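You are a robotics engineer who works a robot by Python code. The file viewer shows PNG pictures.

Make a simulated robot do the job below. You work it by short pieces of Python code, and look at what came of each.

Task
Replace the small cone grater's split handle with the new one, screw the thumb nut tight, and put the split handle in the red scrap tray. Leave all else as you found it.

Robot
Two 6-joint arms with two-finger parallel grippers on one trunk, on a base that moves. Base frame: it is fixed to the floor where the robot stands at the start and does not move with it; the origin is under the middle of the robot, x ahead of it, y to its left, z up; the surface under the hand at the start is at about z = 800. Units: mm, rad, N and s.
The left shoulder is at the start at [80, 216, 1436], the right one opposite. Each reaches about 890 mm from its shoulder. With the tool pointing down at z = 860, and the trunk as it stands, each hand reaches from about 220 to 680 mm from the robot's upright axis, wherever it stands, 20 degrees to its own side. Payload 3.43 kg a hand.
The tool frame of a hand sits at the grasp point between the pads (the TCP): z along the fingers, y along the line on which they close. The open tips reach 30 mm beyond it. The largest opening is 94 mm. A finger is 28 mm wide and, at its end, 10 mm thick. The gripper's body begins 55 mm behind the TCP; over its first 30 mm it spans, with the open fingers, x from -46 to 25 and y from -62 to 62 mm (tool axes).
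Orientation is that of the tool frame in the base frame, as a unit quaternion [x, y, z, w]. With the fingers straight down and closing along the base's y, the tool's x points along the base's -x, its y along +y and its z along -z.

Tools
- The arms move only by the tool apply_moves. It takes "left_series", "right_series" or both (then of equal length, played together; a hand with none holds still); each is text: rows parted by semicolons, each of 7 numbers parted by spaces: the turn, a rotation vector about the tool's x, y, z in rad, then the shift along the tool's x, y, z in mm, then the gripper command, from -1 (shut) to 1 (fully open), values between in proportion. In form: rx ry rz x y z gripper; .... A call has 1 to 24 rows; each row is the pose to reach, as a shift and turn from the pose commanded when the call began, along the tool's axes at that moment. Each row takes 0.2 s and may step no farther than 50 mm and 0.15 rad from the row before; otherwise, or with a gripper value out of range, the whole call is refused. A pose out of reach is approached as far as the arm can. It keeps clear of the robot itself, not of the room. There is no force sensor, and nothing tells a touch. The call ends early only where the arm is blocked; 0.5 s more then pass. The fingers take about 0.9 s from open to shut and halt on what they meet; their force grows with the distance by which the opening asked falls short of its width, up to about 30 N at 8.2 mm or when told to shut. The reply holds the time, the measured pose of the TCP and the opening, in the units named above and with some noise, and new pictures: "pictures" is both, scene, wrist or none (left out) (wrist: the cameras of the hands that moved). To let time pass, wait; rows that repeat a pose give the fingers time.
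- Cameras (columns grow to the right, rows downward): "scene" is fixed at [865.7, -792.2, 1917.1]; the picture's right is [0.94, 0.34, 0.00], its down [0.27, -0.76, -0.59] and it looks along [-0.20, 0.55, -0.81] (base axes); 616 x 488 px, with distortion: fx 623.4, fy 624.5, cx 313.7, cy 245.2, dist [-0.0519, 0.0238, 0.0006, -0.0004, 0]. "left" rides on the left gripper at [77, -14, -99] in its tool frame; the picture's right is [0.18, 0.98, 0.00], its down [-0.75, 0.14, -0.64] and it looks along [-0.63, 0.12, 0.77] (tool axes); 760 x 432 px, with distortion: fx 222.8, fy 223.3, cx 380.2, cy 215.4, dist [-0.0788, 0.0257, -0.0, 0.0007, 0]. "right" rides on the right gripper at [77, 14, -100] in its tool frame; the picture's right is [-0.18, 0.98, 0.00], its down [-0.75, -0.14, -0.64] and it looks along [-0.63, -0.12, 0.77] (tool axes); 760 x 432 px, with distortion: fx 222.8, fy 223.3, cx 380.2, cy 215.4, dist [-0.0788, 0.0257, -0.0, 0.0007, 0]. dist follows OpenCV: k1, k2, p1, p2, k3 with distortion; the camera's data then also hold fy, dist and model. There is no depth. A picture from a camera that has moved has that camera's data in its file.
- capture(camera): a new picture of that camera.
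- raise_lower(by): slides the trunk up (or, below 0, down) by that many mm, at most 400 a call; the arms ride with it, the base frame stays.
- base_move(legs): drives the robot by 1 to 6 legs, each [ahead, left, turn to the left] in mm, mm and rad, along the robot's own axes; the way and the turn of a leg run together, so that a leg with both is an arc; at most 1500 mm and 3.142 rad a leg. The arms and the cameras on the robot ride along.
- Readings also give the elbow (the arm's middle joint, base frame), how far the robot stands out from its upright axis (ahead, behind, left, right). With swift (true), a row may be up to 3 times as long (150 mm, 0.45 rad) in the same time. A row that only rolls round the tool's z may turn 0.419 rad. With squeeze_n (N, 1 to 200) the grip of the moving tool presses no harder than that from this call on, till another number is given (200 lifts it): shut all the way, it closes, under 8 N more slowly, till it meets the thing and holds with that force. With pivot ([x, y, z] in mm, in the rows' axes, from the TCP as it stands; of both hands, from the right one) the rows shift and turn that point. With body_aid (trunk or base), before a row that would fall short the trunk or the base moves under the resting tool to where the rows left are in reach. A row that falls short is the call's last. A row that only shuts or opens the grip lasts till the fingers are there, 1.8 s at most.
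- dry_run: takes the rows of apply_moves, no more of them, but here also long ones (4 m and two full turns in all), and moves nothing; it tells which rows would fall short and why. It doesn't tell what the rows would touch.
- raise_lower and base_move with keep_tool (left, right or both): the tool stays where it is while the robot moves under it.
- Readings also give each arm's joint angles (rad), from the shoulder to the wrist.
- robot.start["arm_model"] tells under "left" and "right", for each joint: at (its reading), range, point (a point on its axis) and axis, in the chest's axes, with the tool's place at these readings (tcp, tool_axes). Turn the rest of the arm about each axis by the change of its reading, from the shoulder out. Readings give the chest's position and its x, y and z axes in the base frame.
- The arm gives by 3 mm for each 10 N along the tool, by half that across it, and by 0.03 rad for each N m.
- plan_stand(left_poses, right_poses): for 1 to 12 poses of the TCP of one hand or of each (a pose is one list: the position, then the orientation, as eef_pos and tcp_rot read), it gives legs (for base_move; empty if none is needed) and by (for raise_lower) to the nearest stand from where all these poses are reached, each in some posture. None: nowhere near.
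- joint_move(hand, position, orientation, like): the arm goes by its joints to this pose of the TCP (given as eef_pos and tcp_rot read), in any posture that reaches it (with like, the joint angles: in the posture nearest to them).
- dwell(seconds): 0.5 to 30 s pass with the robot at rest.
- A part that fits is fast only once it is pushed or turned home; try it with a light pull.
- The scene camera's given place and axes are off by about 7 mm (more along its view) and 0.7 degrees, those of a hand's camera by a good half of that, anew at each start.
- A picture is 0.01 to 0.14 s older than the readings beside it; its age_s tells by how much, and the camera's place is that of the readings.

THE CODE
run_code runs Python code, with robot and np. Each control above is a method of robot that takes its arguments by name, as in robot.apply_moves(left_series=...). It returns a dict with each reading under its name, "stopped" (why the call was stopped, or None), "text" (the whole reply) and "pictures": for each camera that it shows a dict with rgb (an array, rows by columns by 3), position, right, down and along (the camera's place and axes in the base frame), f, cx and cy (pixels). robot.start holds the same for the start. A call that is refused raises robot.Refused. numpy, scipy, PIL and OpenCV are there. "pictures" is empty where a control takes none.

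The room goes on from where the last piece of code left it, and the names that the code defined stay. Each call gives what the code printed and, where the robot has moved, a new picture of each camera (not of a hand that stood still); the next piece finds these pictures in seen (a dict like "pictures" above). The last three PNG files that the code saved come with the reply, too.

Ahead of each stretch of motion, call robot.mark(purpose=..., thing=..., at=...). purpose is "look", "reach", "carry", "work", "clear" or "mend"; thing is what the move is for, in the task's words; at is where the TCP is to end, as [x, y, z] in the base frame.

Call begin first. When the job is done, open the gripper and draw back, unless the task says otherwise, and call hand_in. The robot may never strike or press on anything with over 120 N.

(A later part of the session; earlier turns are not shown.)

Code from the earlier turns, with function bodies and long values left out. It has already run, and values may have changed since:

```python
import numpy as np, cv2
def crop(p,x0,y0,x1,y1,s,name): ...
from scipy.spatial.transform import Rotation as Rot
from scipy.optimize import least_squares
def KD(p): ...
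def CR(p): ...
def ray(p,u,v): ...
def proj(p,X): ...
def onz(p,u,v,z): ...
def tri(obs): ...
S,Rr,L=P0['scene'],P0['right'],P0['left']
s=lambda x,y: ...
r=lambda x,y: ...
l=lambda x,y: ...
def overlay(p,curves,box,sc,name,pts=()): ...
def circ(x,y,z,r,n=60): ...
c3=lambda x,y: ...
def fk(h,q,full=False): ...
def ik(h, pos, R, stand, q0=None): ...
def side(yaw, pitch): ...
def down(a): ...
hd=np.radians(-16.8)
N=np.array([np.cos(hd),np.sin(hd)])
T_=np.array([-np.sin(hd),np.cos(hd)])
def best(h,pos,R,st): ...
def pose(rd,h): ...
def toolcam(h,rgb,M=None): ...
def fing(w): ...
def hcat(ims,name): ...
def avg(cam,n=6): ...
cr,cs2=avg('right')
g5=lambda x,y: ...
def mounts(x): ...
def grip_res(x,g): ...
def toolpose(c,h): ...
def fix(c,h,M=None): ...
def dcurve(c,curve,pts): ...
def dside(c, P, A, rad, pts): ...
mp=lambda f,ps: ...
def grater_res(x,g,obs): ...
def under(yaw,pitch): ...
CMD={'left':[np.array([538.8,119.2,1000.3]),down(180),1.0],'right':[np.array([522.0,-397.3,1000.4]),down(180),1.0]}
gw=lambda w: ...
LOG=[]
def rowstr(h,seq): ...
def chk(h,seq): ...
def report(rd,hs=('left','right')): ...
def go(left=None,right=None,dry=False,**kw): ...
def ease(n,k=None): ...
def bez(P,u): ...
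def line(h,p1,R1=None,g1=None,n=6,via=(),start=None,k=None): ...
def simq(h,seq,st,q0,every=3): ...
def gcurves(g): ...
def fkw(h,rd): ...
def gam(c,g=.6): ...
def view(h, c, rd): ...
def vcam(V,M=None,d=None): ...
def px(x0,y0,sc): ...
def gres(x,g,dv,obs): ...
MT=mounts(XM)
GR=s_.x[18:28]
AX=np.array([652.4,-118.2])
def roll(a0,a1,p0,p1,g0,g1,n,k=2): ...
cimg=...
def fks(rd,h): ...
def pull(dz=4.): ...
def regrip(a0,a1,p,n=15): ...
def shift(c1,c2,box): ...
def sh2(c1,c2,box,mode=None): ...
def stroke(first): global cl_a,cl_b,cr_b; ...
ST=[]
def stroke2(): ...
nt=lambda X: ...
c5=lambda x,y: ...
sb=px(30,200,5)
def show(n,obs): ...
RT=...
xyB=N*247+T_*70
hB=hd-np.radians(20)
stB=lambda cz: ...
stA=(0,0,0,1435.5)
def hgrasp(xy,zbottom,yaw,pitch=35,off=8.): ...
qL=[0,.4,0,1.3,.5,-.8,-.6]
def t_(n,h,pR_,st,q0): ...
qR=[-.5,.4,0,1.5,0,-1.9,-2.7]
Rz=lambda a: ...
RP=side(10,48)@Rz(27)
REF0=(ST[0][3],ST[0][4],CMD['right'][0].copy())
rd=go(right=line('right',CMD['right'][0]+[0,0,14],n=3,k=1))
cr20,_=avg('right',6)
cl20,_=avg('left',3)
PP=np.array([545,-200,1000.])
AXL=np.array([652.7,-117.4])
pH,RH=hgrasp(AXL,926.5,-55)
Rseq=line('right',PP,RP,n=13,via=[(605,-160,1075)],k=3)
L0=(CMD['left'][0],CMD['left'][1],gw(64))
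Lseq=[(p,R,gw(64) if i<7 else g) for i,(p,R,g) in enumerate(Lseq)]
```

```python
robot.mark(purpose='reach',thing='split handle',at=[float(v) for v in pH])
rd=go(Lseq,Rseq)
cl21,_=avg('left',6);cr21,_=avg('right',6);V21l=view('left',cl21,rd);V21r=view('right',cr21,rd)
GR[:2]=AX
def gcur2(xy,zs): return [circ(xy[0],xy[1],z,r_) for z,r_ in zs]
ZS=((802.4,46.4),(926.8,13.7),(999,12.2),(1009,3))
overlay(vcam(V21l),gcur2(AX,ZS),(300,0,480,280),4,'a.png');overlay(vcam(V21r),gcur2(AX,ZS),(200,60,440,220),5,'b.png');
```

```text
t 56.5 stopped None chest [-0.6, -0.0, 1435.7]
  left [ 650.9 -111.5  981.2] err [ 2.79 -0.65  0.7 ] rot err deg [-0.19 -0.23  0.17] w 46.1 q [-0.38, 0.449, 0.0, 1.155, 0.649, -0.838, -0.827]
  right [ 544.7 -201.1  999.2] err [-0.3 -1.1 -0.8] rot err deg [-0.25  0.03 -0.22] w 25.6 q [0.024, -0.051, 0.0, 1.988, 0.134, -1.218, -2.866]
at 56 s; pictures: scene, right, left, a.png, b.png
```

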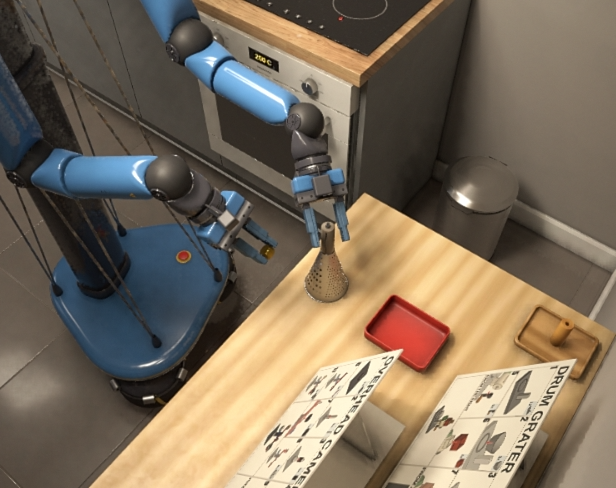

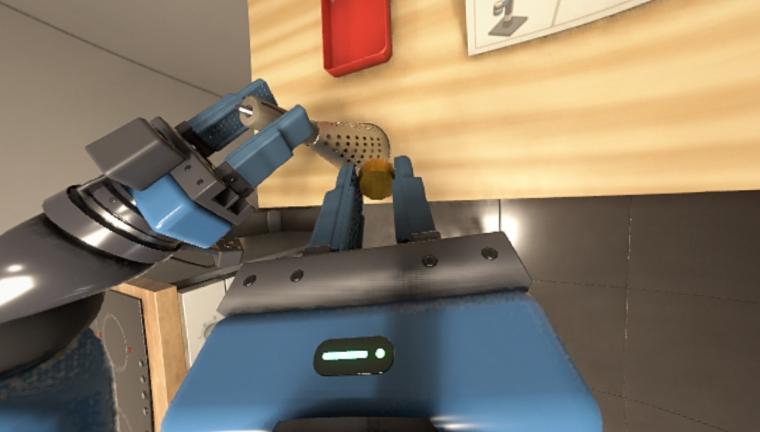

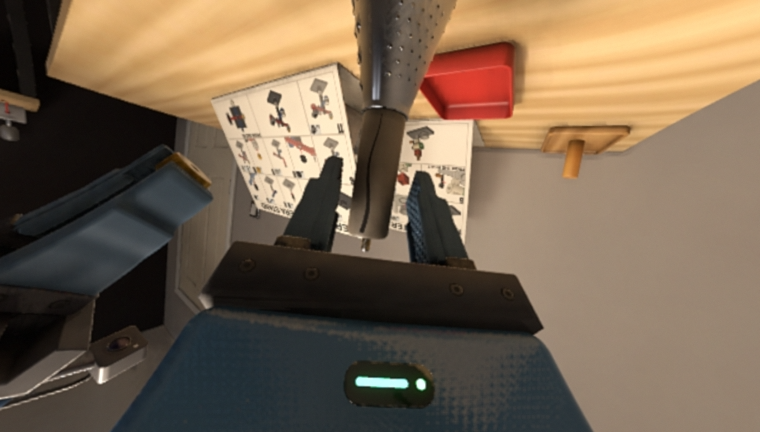

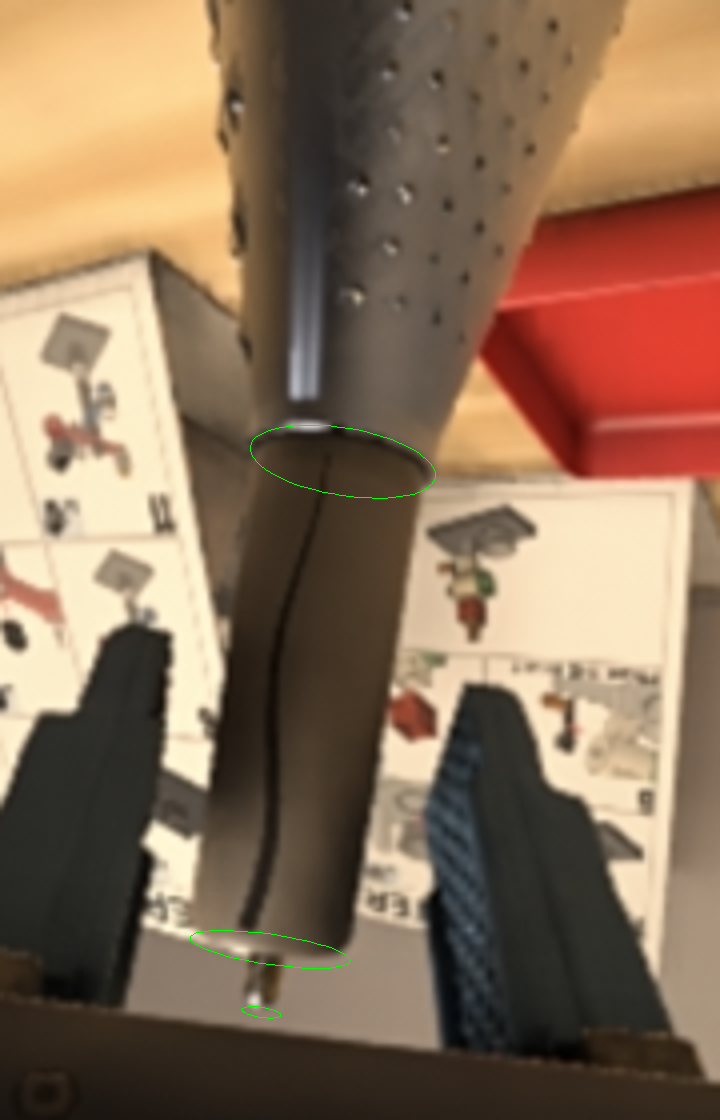

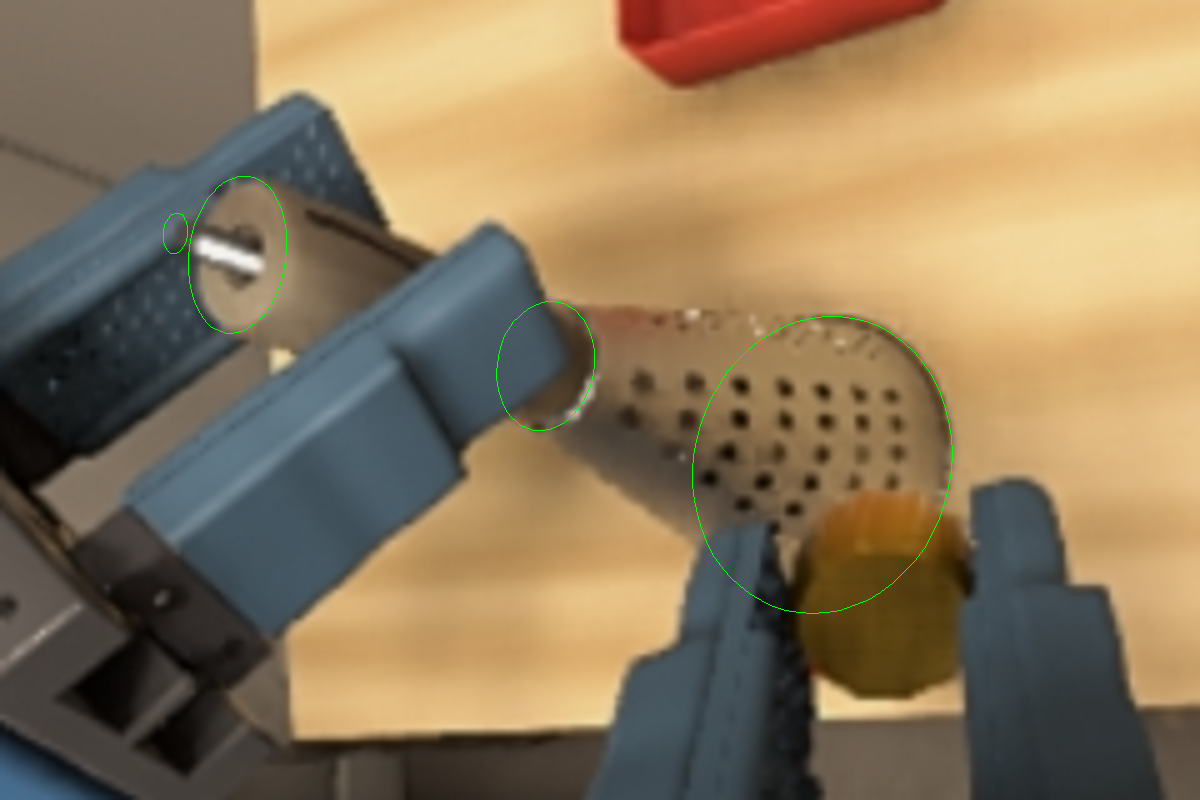

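```python
def edges(c,p0,p1,n=14,half=5,chan=None):
    # sub-pixel edge points near the picture line p0-p1
    from scipy.ndimage import map_coordinates,gaussian_filter
    im=np.asarray(c['rgb'],float)
    p0,p1=np.array(p0,float),np.array(p1,float);d=(p1-p0)/np.linalg.norm(p1-p0);m=np.array([-d[1],d[0]]);s=np.arange(-half,half+.01,.1);out=[]
    for u in np.linspace(0,1,n):
        q=p0+(p1-p0)*u
        prof=np.mean([[map_coordinates(im[...,k],[q[1]+s*m[1]+e*d[1],q[0]+s*m[0]+e*d[0]],order=1) for k in range(3)] for e in(-1,0,1)],0)
        g=np.linalg.norm(np.gradient(gaussian_filter(prof,(0,5)),axis=1),axis=0);i=g.argmax()
        w=np.clip(g-.5*g[i],0,None)*(abs(s-s[i])<1.5);out.append(q+m*(w@s)/w.sum())
    return np.array(out)
def fitcyl(c,E,A,rad,P0_):
    # cylinder along A: returns its point in the plane through P0_, residual
    e1=np.cross(A,[0,1,0.]);e1/=np.linalg.norm(e1);e2=np.cross(A,e1)
    s_=least_squares(lambda v:dside(c,P0_+v[0]*e1+v[1]*e2,A,rad,E),[0,0],loss='soft_l1',f_scale=.3)
    return P0_+s_.x[0]*e1+s_.x[1]*e2,s_.fun.std()
a4=px(300,0,4)
E21=np.r_[edges(cl21,a4(256,510),a4(196,900),half=2.5),edges(cl21,a4(420,510),a4(357,900),half=2.5)]
tc=toolcam('left',cl21['rgb'],MT);Av=RH.T@[0,0,1.]
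for rad in(12,12.2,12.5):
    P,e=fitcyl(tc,E21,Av,rad,np.zeros(3));print(rad,'axis rel TCP (world axes)',RH@P,'tool',P,e)
crop(gam(cl21,.7),340,200,410,265,14,'a.png');crop(cr21,225,85,275,135,18,'b.png')
```

```text
12 axis rel TCP (world axes) [ 0.84 -5.52 -0.  ] tool [-2.87 -2.48  4.1 ] 0.20861288890535812
12.2 axis rel TCP (world axes) [ 2.22 -7.22 -0.  ] tool [-4.12 -2.32  5.88] 0.2086128888556481
12.5 axis rel TCP (world axes) [ 4.28 -9.76 -0.  ] tool [-5.99 -2.1   8.56] 0.2086128888219228
at 56 s; pictures: a.png, b.png
```

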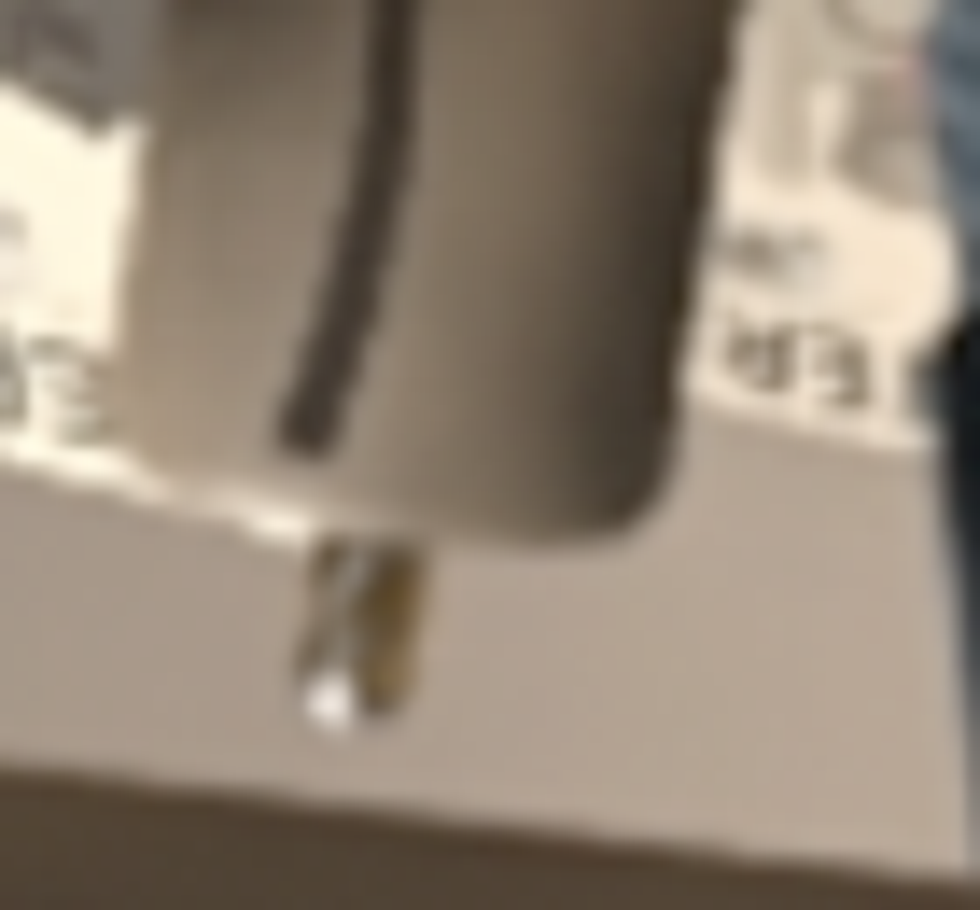

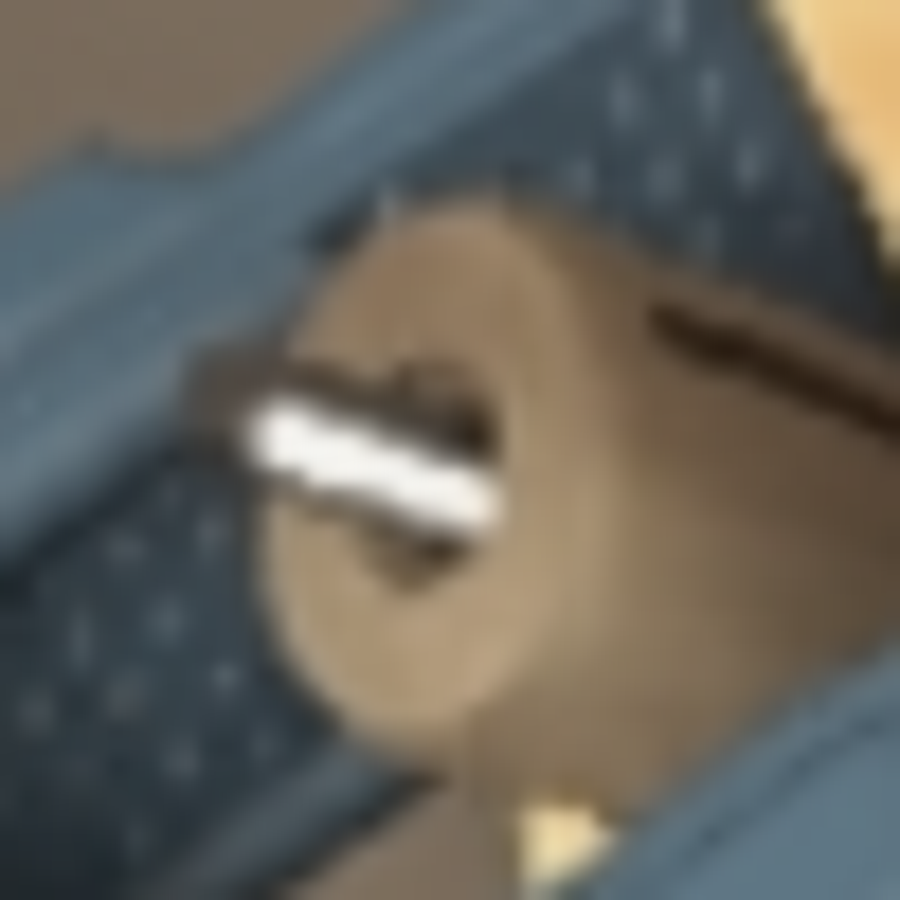

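```python
pH2=pH-2.2*RH[:,1]
rd=go(left=[(pH2,RH,gw(40)),(pH2,RH,gw(34)),(pH2,RH,-1)])
cl22,_=avg('left',6);cr22,_=avg('right',6);rd22=rd
if 20<rd['left_gripper_width']<27:
    robot.mark(purpose='carry',thing='split handle',at=[float(v) for v in pH2+[0,0,95]])
    rd=go(left=line('left',pH2+[0,0,12],n=3,k=1))
    cl23,_=avg('left',6);cr23,_=avg('right',6)
    print('cone in right cam',shift(cr21,cr22,(320,115,395,160)),shift(cr22,cr23,(320,115,395,160)))
    hcat([cimg(cl22,(320,40,460,270),4),cimg(cl23,(320,40,460,270),4)],'a.png');crop(cr23,200,60,440,220,5,'b.png')
```

```text
t 57.9 stopped None chest [-0.5, 0.1, 1435.8]
  left [ 646.9 -112.4  981.7] err [ 0.59 -0.29  1.2 ] rot err deg [ 0.35  0.01 -0.05] w 28.2 q [-0.386, 0.445, 0.0, 1.166, 0.632, -0.845, -0.81]
  right [ 544.8 -200.9  999.3] err [-0.2 -0.9 -0.7] rot err deg [-0.25  0.03 -0.22] w 25.6 q [0.023, -0.049, 0.0, 1.988, 0.134, -1.218, -2.864]
at 58 s; pictures: scene, left
```

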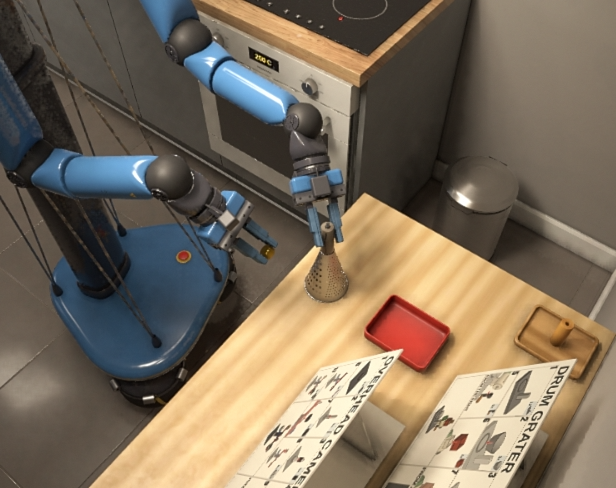

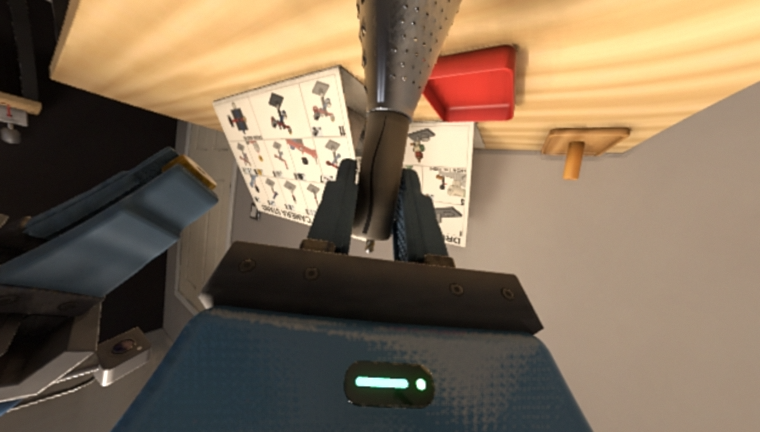

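```python
cl22b,_=avg('left',6);cr22b,_=avg('right',6)
hcat([cimg(cl21,(320,90,440,270),6,.5),cimg(cl22b,(320,90,440,270),6,.5)],'a.png')
hcat([cimg(cr21,(205,70,335,180),7,.7),cimg(cr22b,(205,70,335,180),7,.7)],'b.png')
print(sh2(cr21,cr22b,(325,115,395,158)),sh2(cr21,cr22b,(238,100,258,120)))
print(np.abs(cl22b['rgb'].astype(float)-cl22['rgb']).max())
```

```text
(array([0.25, 0.02]), 0.989) (array([0.69, 0.21]), 0.971)
6.0
at 58 s; pictures: a.png, b.png
```

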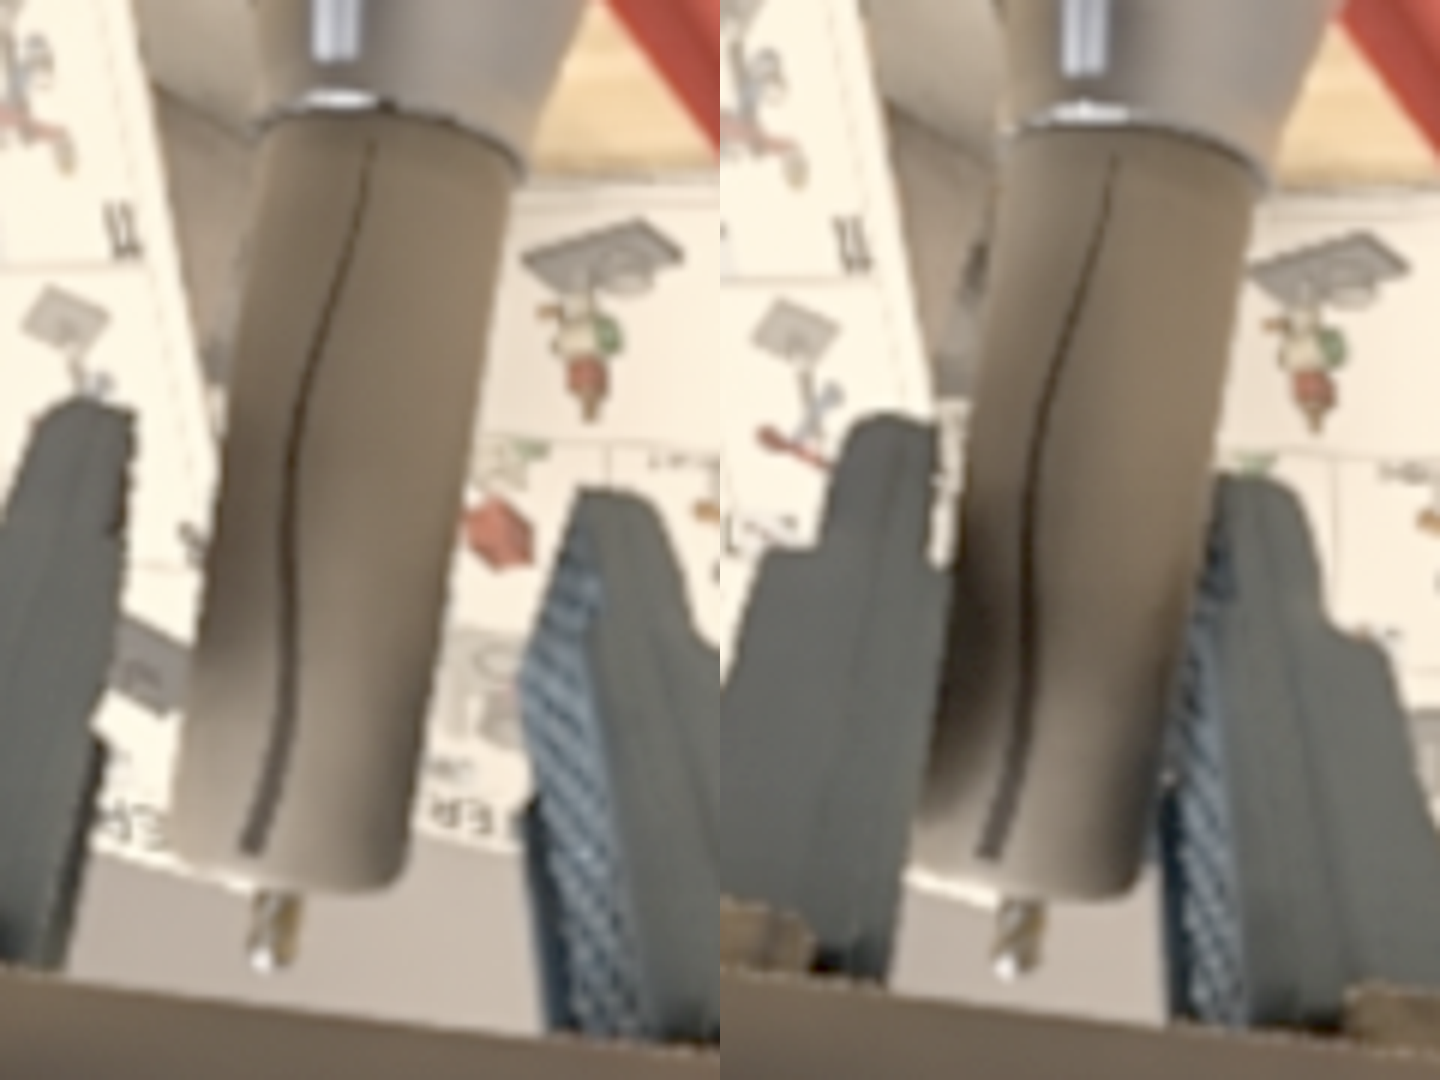

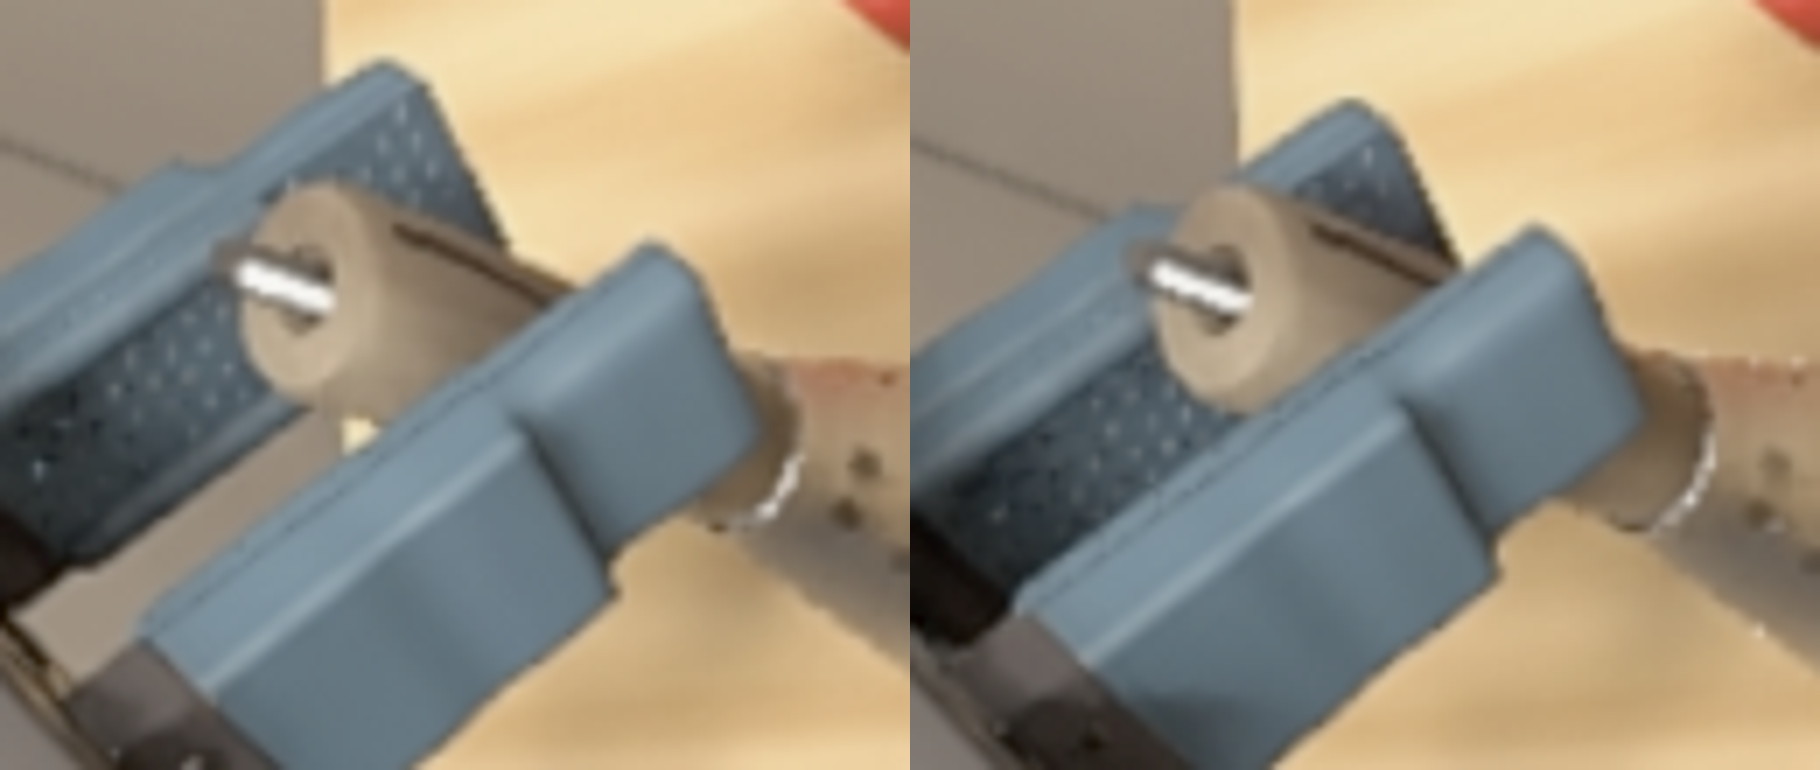

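```python
robot.mark(purpose='carry',thing='split handle',at=[float(v) for v in pH2+[0,0,95]])
rd=go(left=line('left',pH2+[0,0,14],n=3,k=1))
cl23,_=avg('left',6);cr23,_=avg('right',6)
print('cone in right cam',shift(cr21,cr22,(325,115,395,158)),shift(cr22,cr23,(325,115,395,158)))
hcat([cimg(cl22,(320,60,440,270),5,.6),cimg(cl23,(320,60,440,270),5,.6)],'a.png');crop(cr23,200,60,440,220,5,'b.png')
```

```text
t 59.0 stopped None chest [-0.5, -0.0, 1435.7]
  left [ 647.2 -111.2  996.3] err [0.89 0.91 1.8 ] rot err deg [ 0.26  0.06 -0.1 ] w 28.2 q [-0.386, 0.44, 0.0, 1.218, 0.609, -0.885, -0.775]
  right [ 544.8 -201.1  999.3] err [-0.2 -1.1 -0.7] rot err deg [-0.25  0.03 -0.22] w 25.6 q [0.023, -0.049, 0.0, 1.988, 0.134, -1.218, -2.864]
cone in right cam (array([0.25, 0.02]), 0.989) (array([-0.08,  0.08]), 0.993)
at 59 s; pictures: scene, left, a.png, b.png
```

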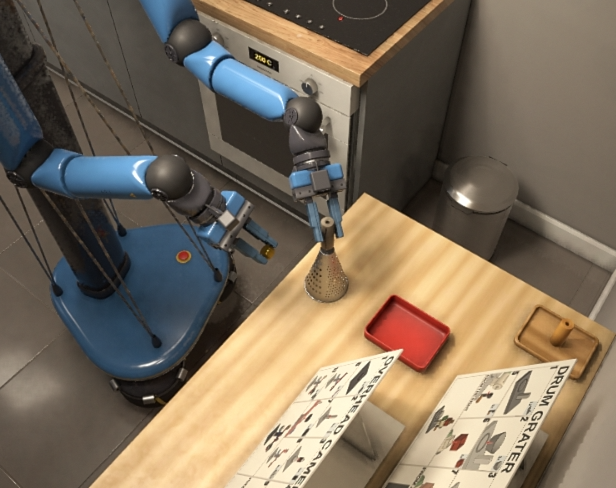

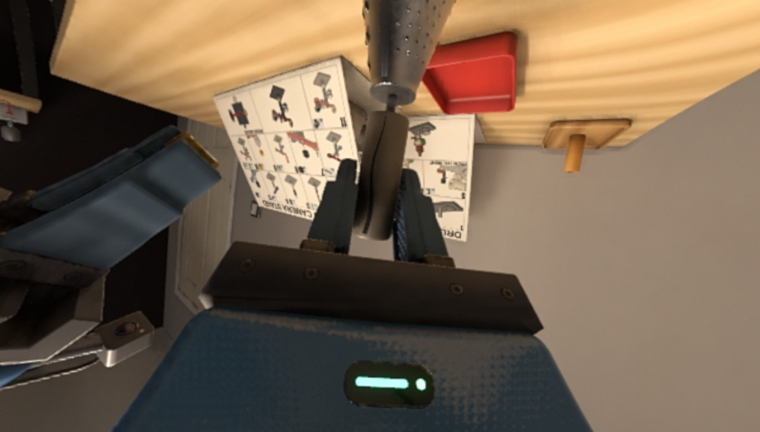

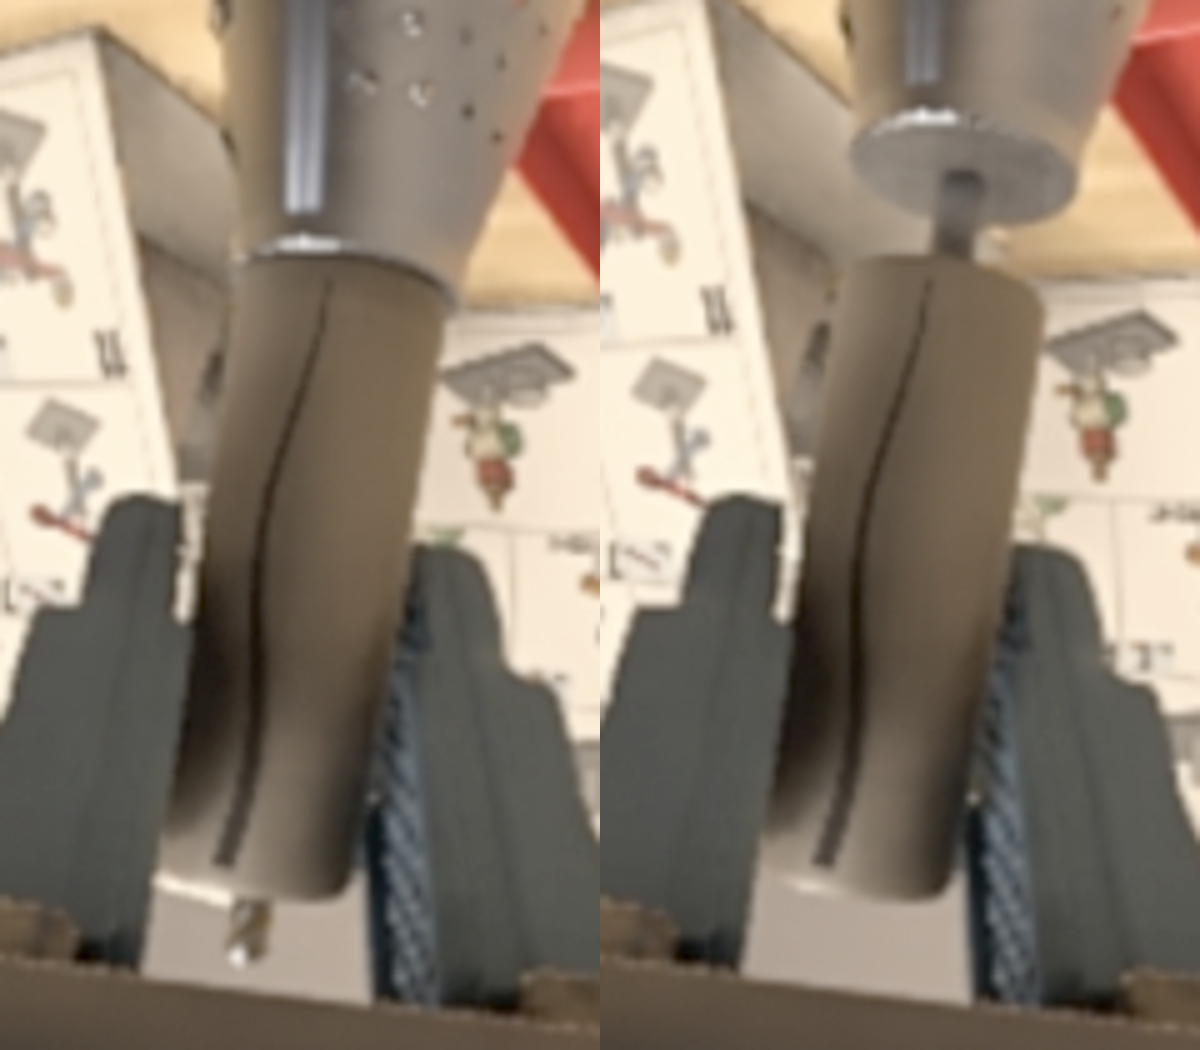

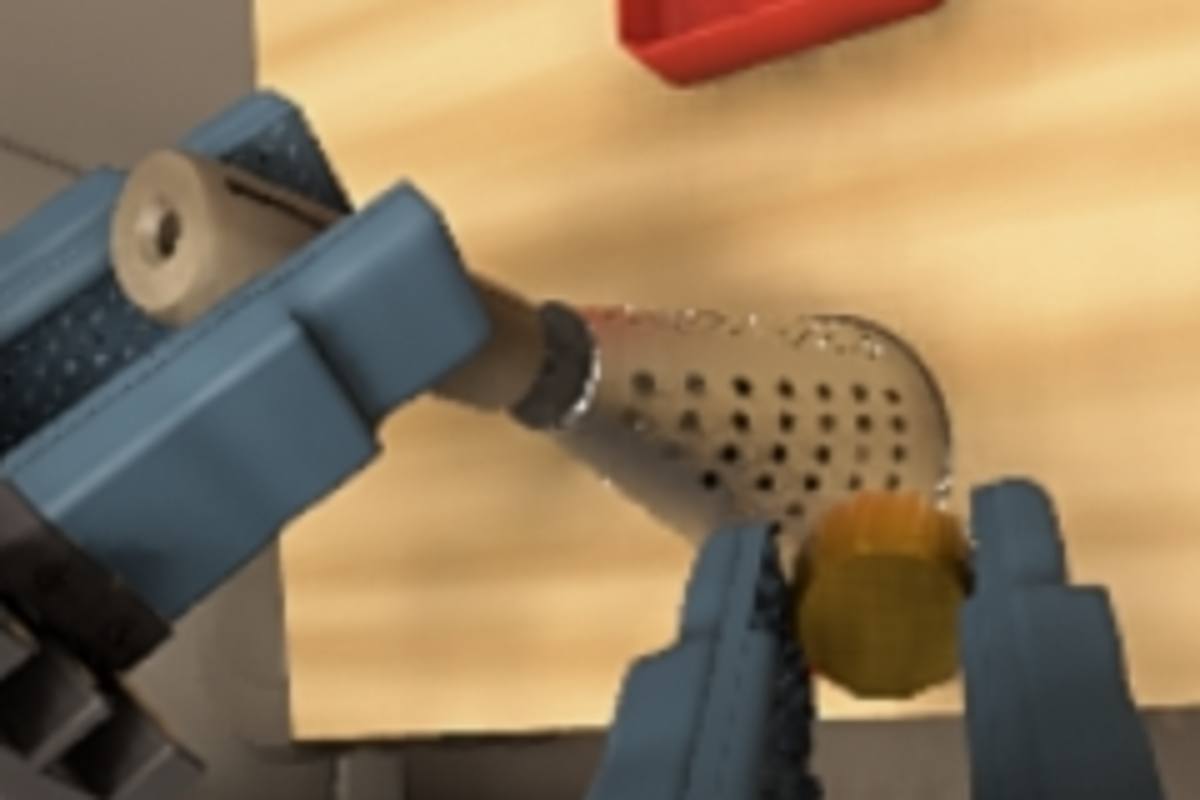

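```python
p0=CMD['left'][0].copy()
pF=np.array([735,-140,1070.])
up=[p0+[0,0,d] for d in(8,22,38,54,68,79)]
top=p0+[0,0,86]
Lseq=[(p,RH,-1) for p in up]+[(bez([up[-1],top+[0,0,10],pF],u),RH,-1) for u in(.22,.42,.6,.76,.89,.97,1)]
for p,_,_ in Lseq: print((p-p0).round(1),end=' ')
simq('left',Lseq,stA,rd['left_joint angles'],4);t_('B','left',(pF,RH),stB(1435),qL)
d_=go(Lseq,dry=True)
if 'every row' in d_['text']:
    robot.mark(purpose='carry',thing='split handle',at=[836.,-171.,860.])
    rd=go(Lseq)
    cl24,_=avg('left',6);cr24,_=avg('right',6);V24r=view('right',cr24,rd);V24l=view('left',cl24,rd)
    print('cone in right cam',shift(cr22,cr24,(325,115,395,158)))
    overlay(vcam(V24r),gcur2(AX,((802.4,46.4),(926.8,13.7),(1008,2.5))),(200,60,440,220),5,'b.png')
```

```text
[0. 0. 8.] [ 0.  0. 22.] [ 0.  0. 38.] [ 0.  0. 54.] [ 0.  0. 68.] [ 0.  0. 79.] [ 4.3 -1.3 84.7] [15.6 -4.9 86.7] [ 31.9 -10.   85.9] [ 51.2 -16.1  83.2] [ 70.3 -22.1  79.6] [ 83.4 -26.2  76.7] [ 88.7 -27.9  75.5] 0 [ 646.31 -112.11 1002.5 ] [-0.38  0.44  0.    1.24  0.61 -0.9  -0.76] 0.0 elbow [ 254.  145. 1123.] wrist [ 550.   25. 1120.]
4 [ 646.31 -112.11 1062.5 ] [-0.38  0.45  0.    1.4   0.54 -1.05 -0.65] 0.0 elbow [ 258.  144. 1126.] wrist [ 550.   25. 1180.]
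8 [ 678.24 -122.15 1080.4 ] [-0.38  0.56  0.    1.28  0.55 -1.04 -0.66] 0.0 elbow [ 288.  132. 1149.] wrist [ 582.   15. 1198.]
12 [ 735. -140. 1070.] [-0.37  0.78  0.    0.86  0.63 -0.87 -0.81] 0.0 elbow [ 341.  114. 1204.] wrist [ 639.   -2. 1188.]
B [ 0.07 -0.31  0.    2.34  0.34 -1.13 -0.38] 0.0 elbow [ 324.  266. 1079.] wrist [ 612.  182. 1188.]
left 13 (np.float64(20.4), 0)
every row is in reach
t 61.9 stopped None chest [-0.4, -0.0, 1435.7]
  left [ 734.5 -139.3 1069.5] err [-0.5  0.7 -0.5] rot err deg [ 0.26  0.06 -0.1 ] w 28.2 q [-0.374, 0.773, 0.0, 0.871, 0.623, -0.88, -0.798]
  right [ 544.9 -201.   999.2] err [-0.1 -1.  -0.8] rot err deg [-0.25  0.03 -0.22] w 25.6 q [0.023, -0.049, 0.0, 1.988, 0.134, -1.218, -2.864]
cone in right cam (array([0.03, 0.12]), 0.947)
at 62 s; pictures: scene, left, b.png
```

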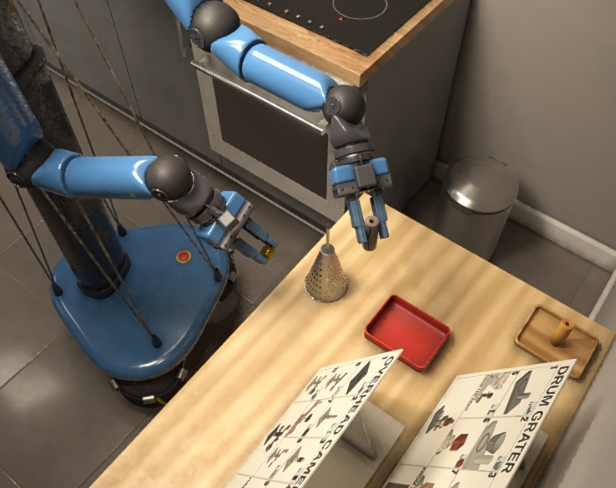

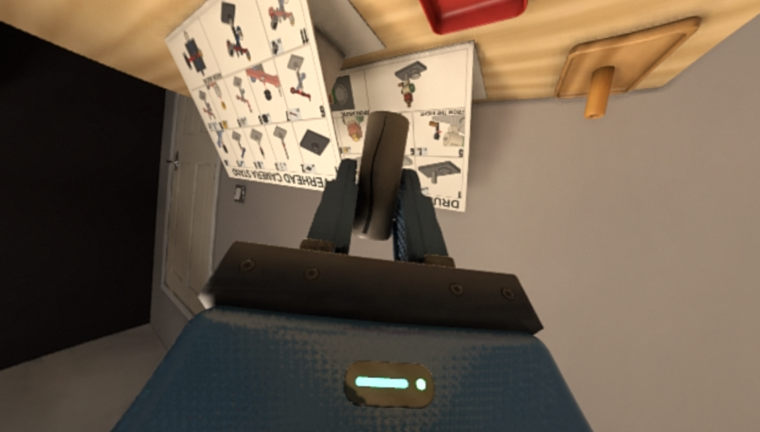

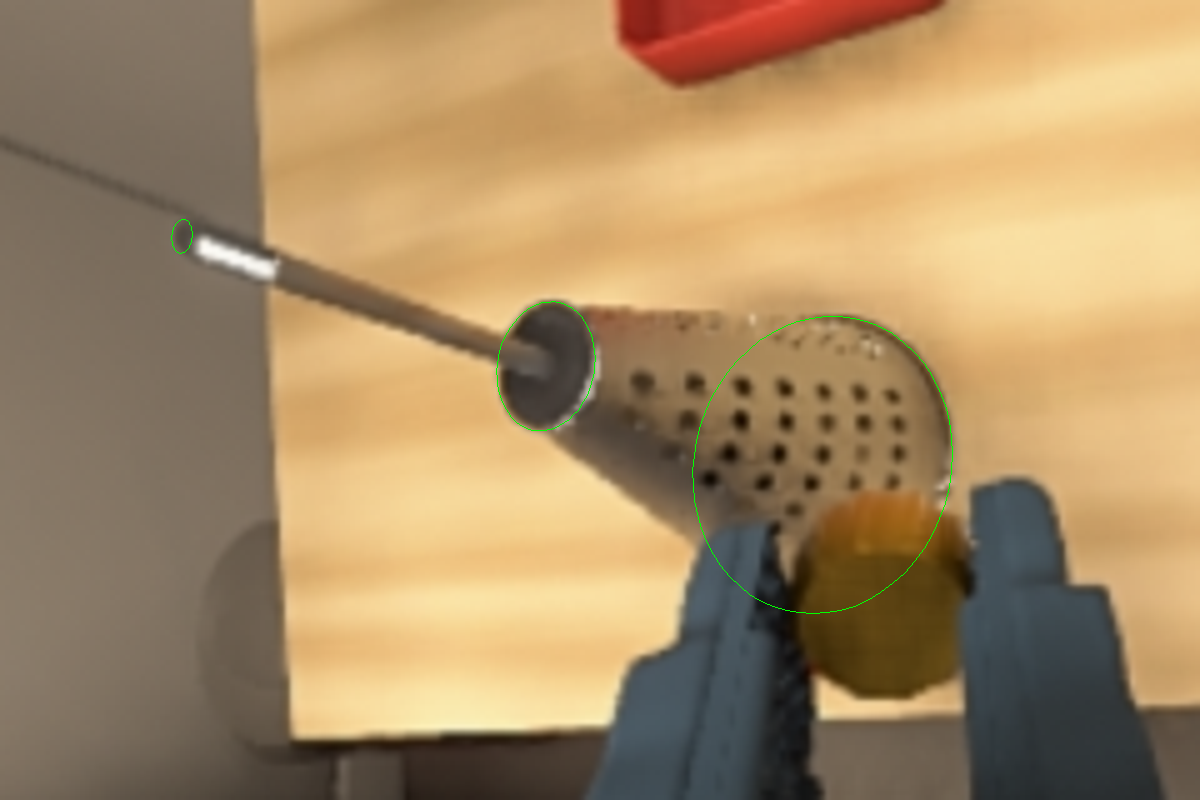

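```python
th=hB;Vm=lambda t:np.array([[np.sin(t)/t,-(1-np.cos(t))/t],[(1-np.cos(t))/t,np.sin(t)/t]])
leg=np.linalg.solve(Vm(th),xyB);print(leg,th)
ok=True;ql=rd['left_joint angles'];qr=rd['right_joint angles']
for u in(.2,.4,.6,.8,1):
    xy=Vm(th*u)@leg*u;s2=(xy[0],xy[1],th*u,1435.6)
    ql,e1,_=ik('left',pF,RH,s2,ql);qr,e2,_=ik('right',PP,RP,s2,qr);print(u,xy,ql,qr,round(e1+e2,2));ok&=e1+e2<1
if ok:
    robot.mark(purpose='carry',thing='split handle',at=[735.,-140.,1070.])
    rd=robot.base_move(legs=[[float(leg[0]),float(leg[1]),float(th)]],keep_tool='both');LOG.append(rd)
    print(rd['text']);report(rd)
```

```text
[249.21  78.21] -0.6422811647339133
0.2 [50.71 12.4 ] [-0.3   0.52  0.    1.32  0.51 -1.01 -0.62] [-0.09 -0.11  0.    2.05  0.15 -1.22 -2.88] 0.0
0.4 [102.59  18.2 ] [-0.22  0.31  0.    1.64  0.44 -1.1  -0.5 ] [-0.21 -0.17  0.    2.11  0.16 -1.22 -2.89] 0.0
0.6 [154.78  17.31] [-0.14  0.12  0.    1.91  0.39 -1.15 -0.43] [-0.34 -0.23  0.    2.17  0.16 -1.22 -2.89] 0.0
0.8 [206.43   9.75] [-0.05 -0.09  0.    2.15  0.36 -1.16 -0.38] [-0.49 -0.3   0.    2.22  0.15 -1.2  -2.87] 0.0
1 [256.69  -4.38] [ 0.07 -0.31  0.    2.34  0.34 -1.13 -0.38] [-0.65 -0.36  0.    2.27  0.12 -1.18 -2.85] 0.0
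t: 68.0
left_eef_pos: [737.1, -145.9, 1069.7]
left_tcp_rot: [0.413, 0.784, -0.217, 0.408]
left_gripper_width: 28.2
left_joint angles: [0.068, -0.311, 0.0, 2.344, 0.353, -1.134, -0.384]
left_elbow: [391.8, 158.0, 1078.1]
right_eef_pos: [546.4, -203.9, 998.7]
right_tcp_rot: [0.924, -0.138, 0.34, -0.113]
right_gripper_width: 25.6
right_joint angles: [-0.644, -0.367, 0.0, 2.267, 0.126, -1.178, -2.85]
right_elbow: [98.4, -227.2, 1085.4]
trunk travel left (down, up): [-767.0, 73.0]
robot x, y, heading: [265.2, -3.7, -0.646]
stands out: [502.0, 373.0, 344.0, 371.0]
chest position: [262.3, -7.4, 1435.3]
chest axes: [[0.798, -0.6026, 0.0001], [0.6026, 0.798, 0.0], [-0.0001, 0.0, 1.0]]
t 68.0 stopped None chest [262.3, -7.4, 1435.3]
  left [ 737.1 -145.9 1069.7] err [ 2.1 -5.9 -0.3] rot err deg [-0.18  0.11 -0.66] w 28.2 q [0.068, -0.311, 0.0, 2.344, 0.353, -1.134, -0.384]
  right [ 546.4 -203.9  998.7] err [ 1.4 -3.9 -1.3] rot err deg [-0.09  0.02 -0.02] w 25.6 q [-0.644, -0.367, 0.0, 2.267, 0.126, -1.178, -2.85]
at 68 s; pictures: scene, right, left
```

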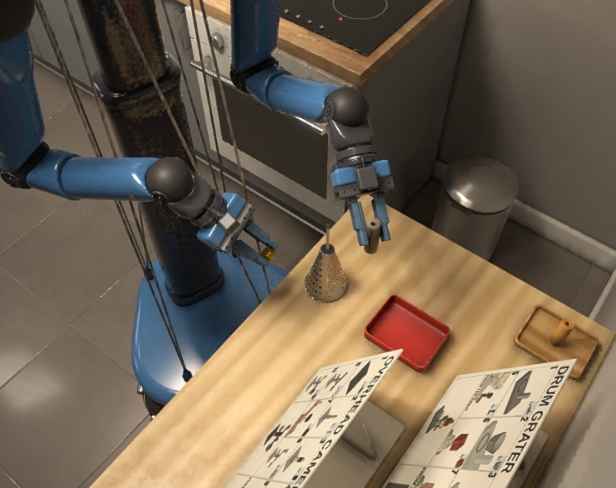

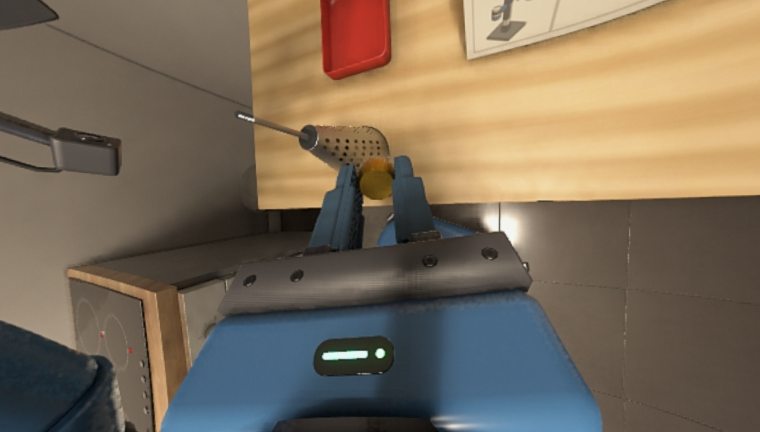

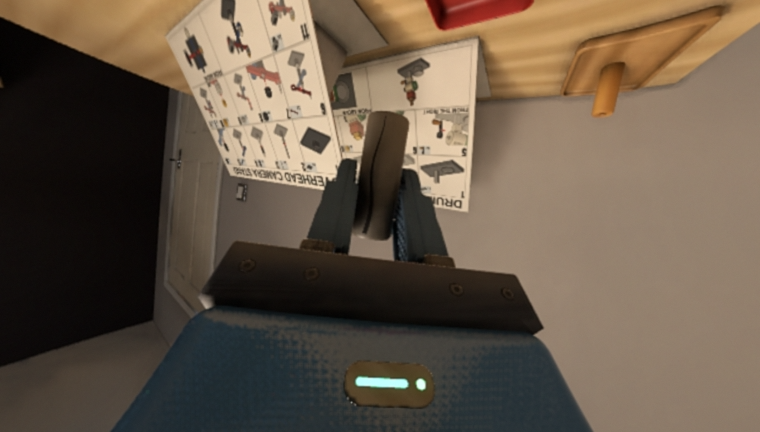

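```python
robot.mark(purpose='carry',thing='split handle',at=[836.,-171.,859.])
rd0=rd
rd=robot.raise_lower(by=-100);LOG.append(rd)
def resync(rd,hs=('left','right')):
    for h in hs:
        p,R=pose(rd,h);CMD[h]=[p,R,CMD[h][2]]
resync(rd);report(rd)
def stnow(rd):
    c=rd['chest position'];a=rd['chest axes'][0];return (c[0],c[1],np.arctan2(a[1],a[0]),c[2])
pT,RT_=hgrasp([841,-178],804.7,-55)
Lseq=line('left',pT+[0,0,12],RT_,n=9,via=[(pT[0],pT[1],960)],k=3)
simq('left',Lseq,stnow(rd),rd['left_joint angles'],2)
d_=go(Lseq,dry=True)
if 'every row' in d_['text'] and rd['stopped'] is None:
    rd=go(Lseq)
    cl25,_=avg('left',4);V25l=view('left',cl25,rd)
    overlay(vcam(V25l),[np.array(RT+RT[:1])],(200,20,600,280),3,'a.png')
```

```text
t 69.8 stopped None chest [260.8, -7.3, 1338.2]
  left [ 739.3 -145.1  971.8] err [0. 0. 0.] rot err deg [0. 0. 0.] w 28.2 q [0.068, -0.312, 0.0, 2.337, 0.354, -1.127, -0.387]
  right [ 547.  -205.2  899.7] err [0. 0. 0.] rot err deg [0. 0. 0.] w 25.6 q [-0.644, -0.368, 0.0, 2.26, 0.126, -1.171, -2.852]
0 [ 747.22 -147.25  970.68] [ 0.08 -0.29  0.    2.32  0.37 -1.14 -0.4 ] 0.0 elbow [398. 152. 980.] wrist [ 653.   -8. 1088.]
2 [ 781.79 -156.63  961.06] [ 0.12 -0.2   0.    2.21  0.4  -1.13 -0.44] 0.0 elbow [425. 134. 976.] wrist [ 687.  -18. 1078.]
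4 [ 819.55 -166.87  931.66] [ 0.15 -0.11  0.    2.04  0.44 -1.06 -0.51] 0.0 elbow [450. 119. 974.] wrist [ 724.  -29. 1049.]
6 [ 834.89 -171.04  891.81] [ 0.16 -0.09  0.    1.89  0.48 -0.95 -0.58] 0.0 elbow [458. 115. 974.] wrist [ 739.  -33. 1009.]
8 [ 836.41 -171.45  870.7 ] [ 0.16 -0.09  0.    1.82  0.5  -0.89 -0.62] 0.0 elbow [458. 115. 974.] wrist [740. -34. 988.]
left 9 (np.float64(25.6), 0.002)
every row is in reach
t 71.9 stopped None chest [261.0, -7.4, 1338.1]
  left [ 837.3 -171.7  868.7] err [ 0.89 -0.25 -2.  ] rot err deg [-0.25 -0.03 -0.33] w 28.2 q [0.166, -0.093, 0.0, 1.822, 0.511, -0.894, -0.628]
  right [ 547.  -205.3  899.3] err [ 0.  -0.1 -0.4] rot err deg [0. 0. 0.] w 25.6 q [-0.644, -0.368, 0.0, 2.26, 0.126, -1.169, -2.852]
at 72 s; pictures: scene, right, left, a.png
```

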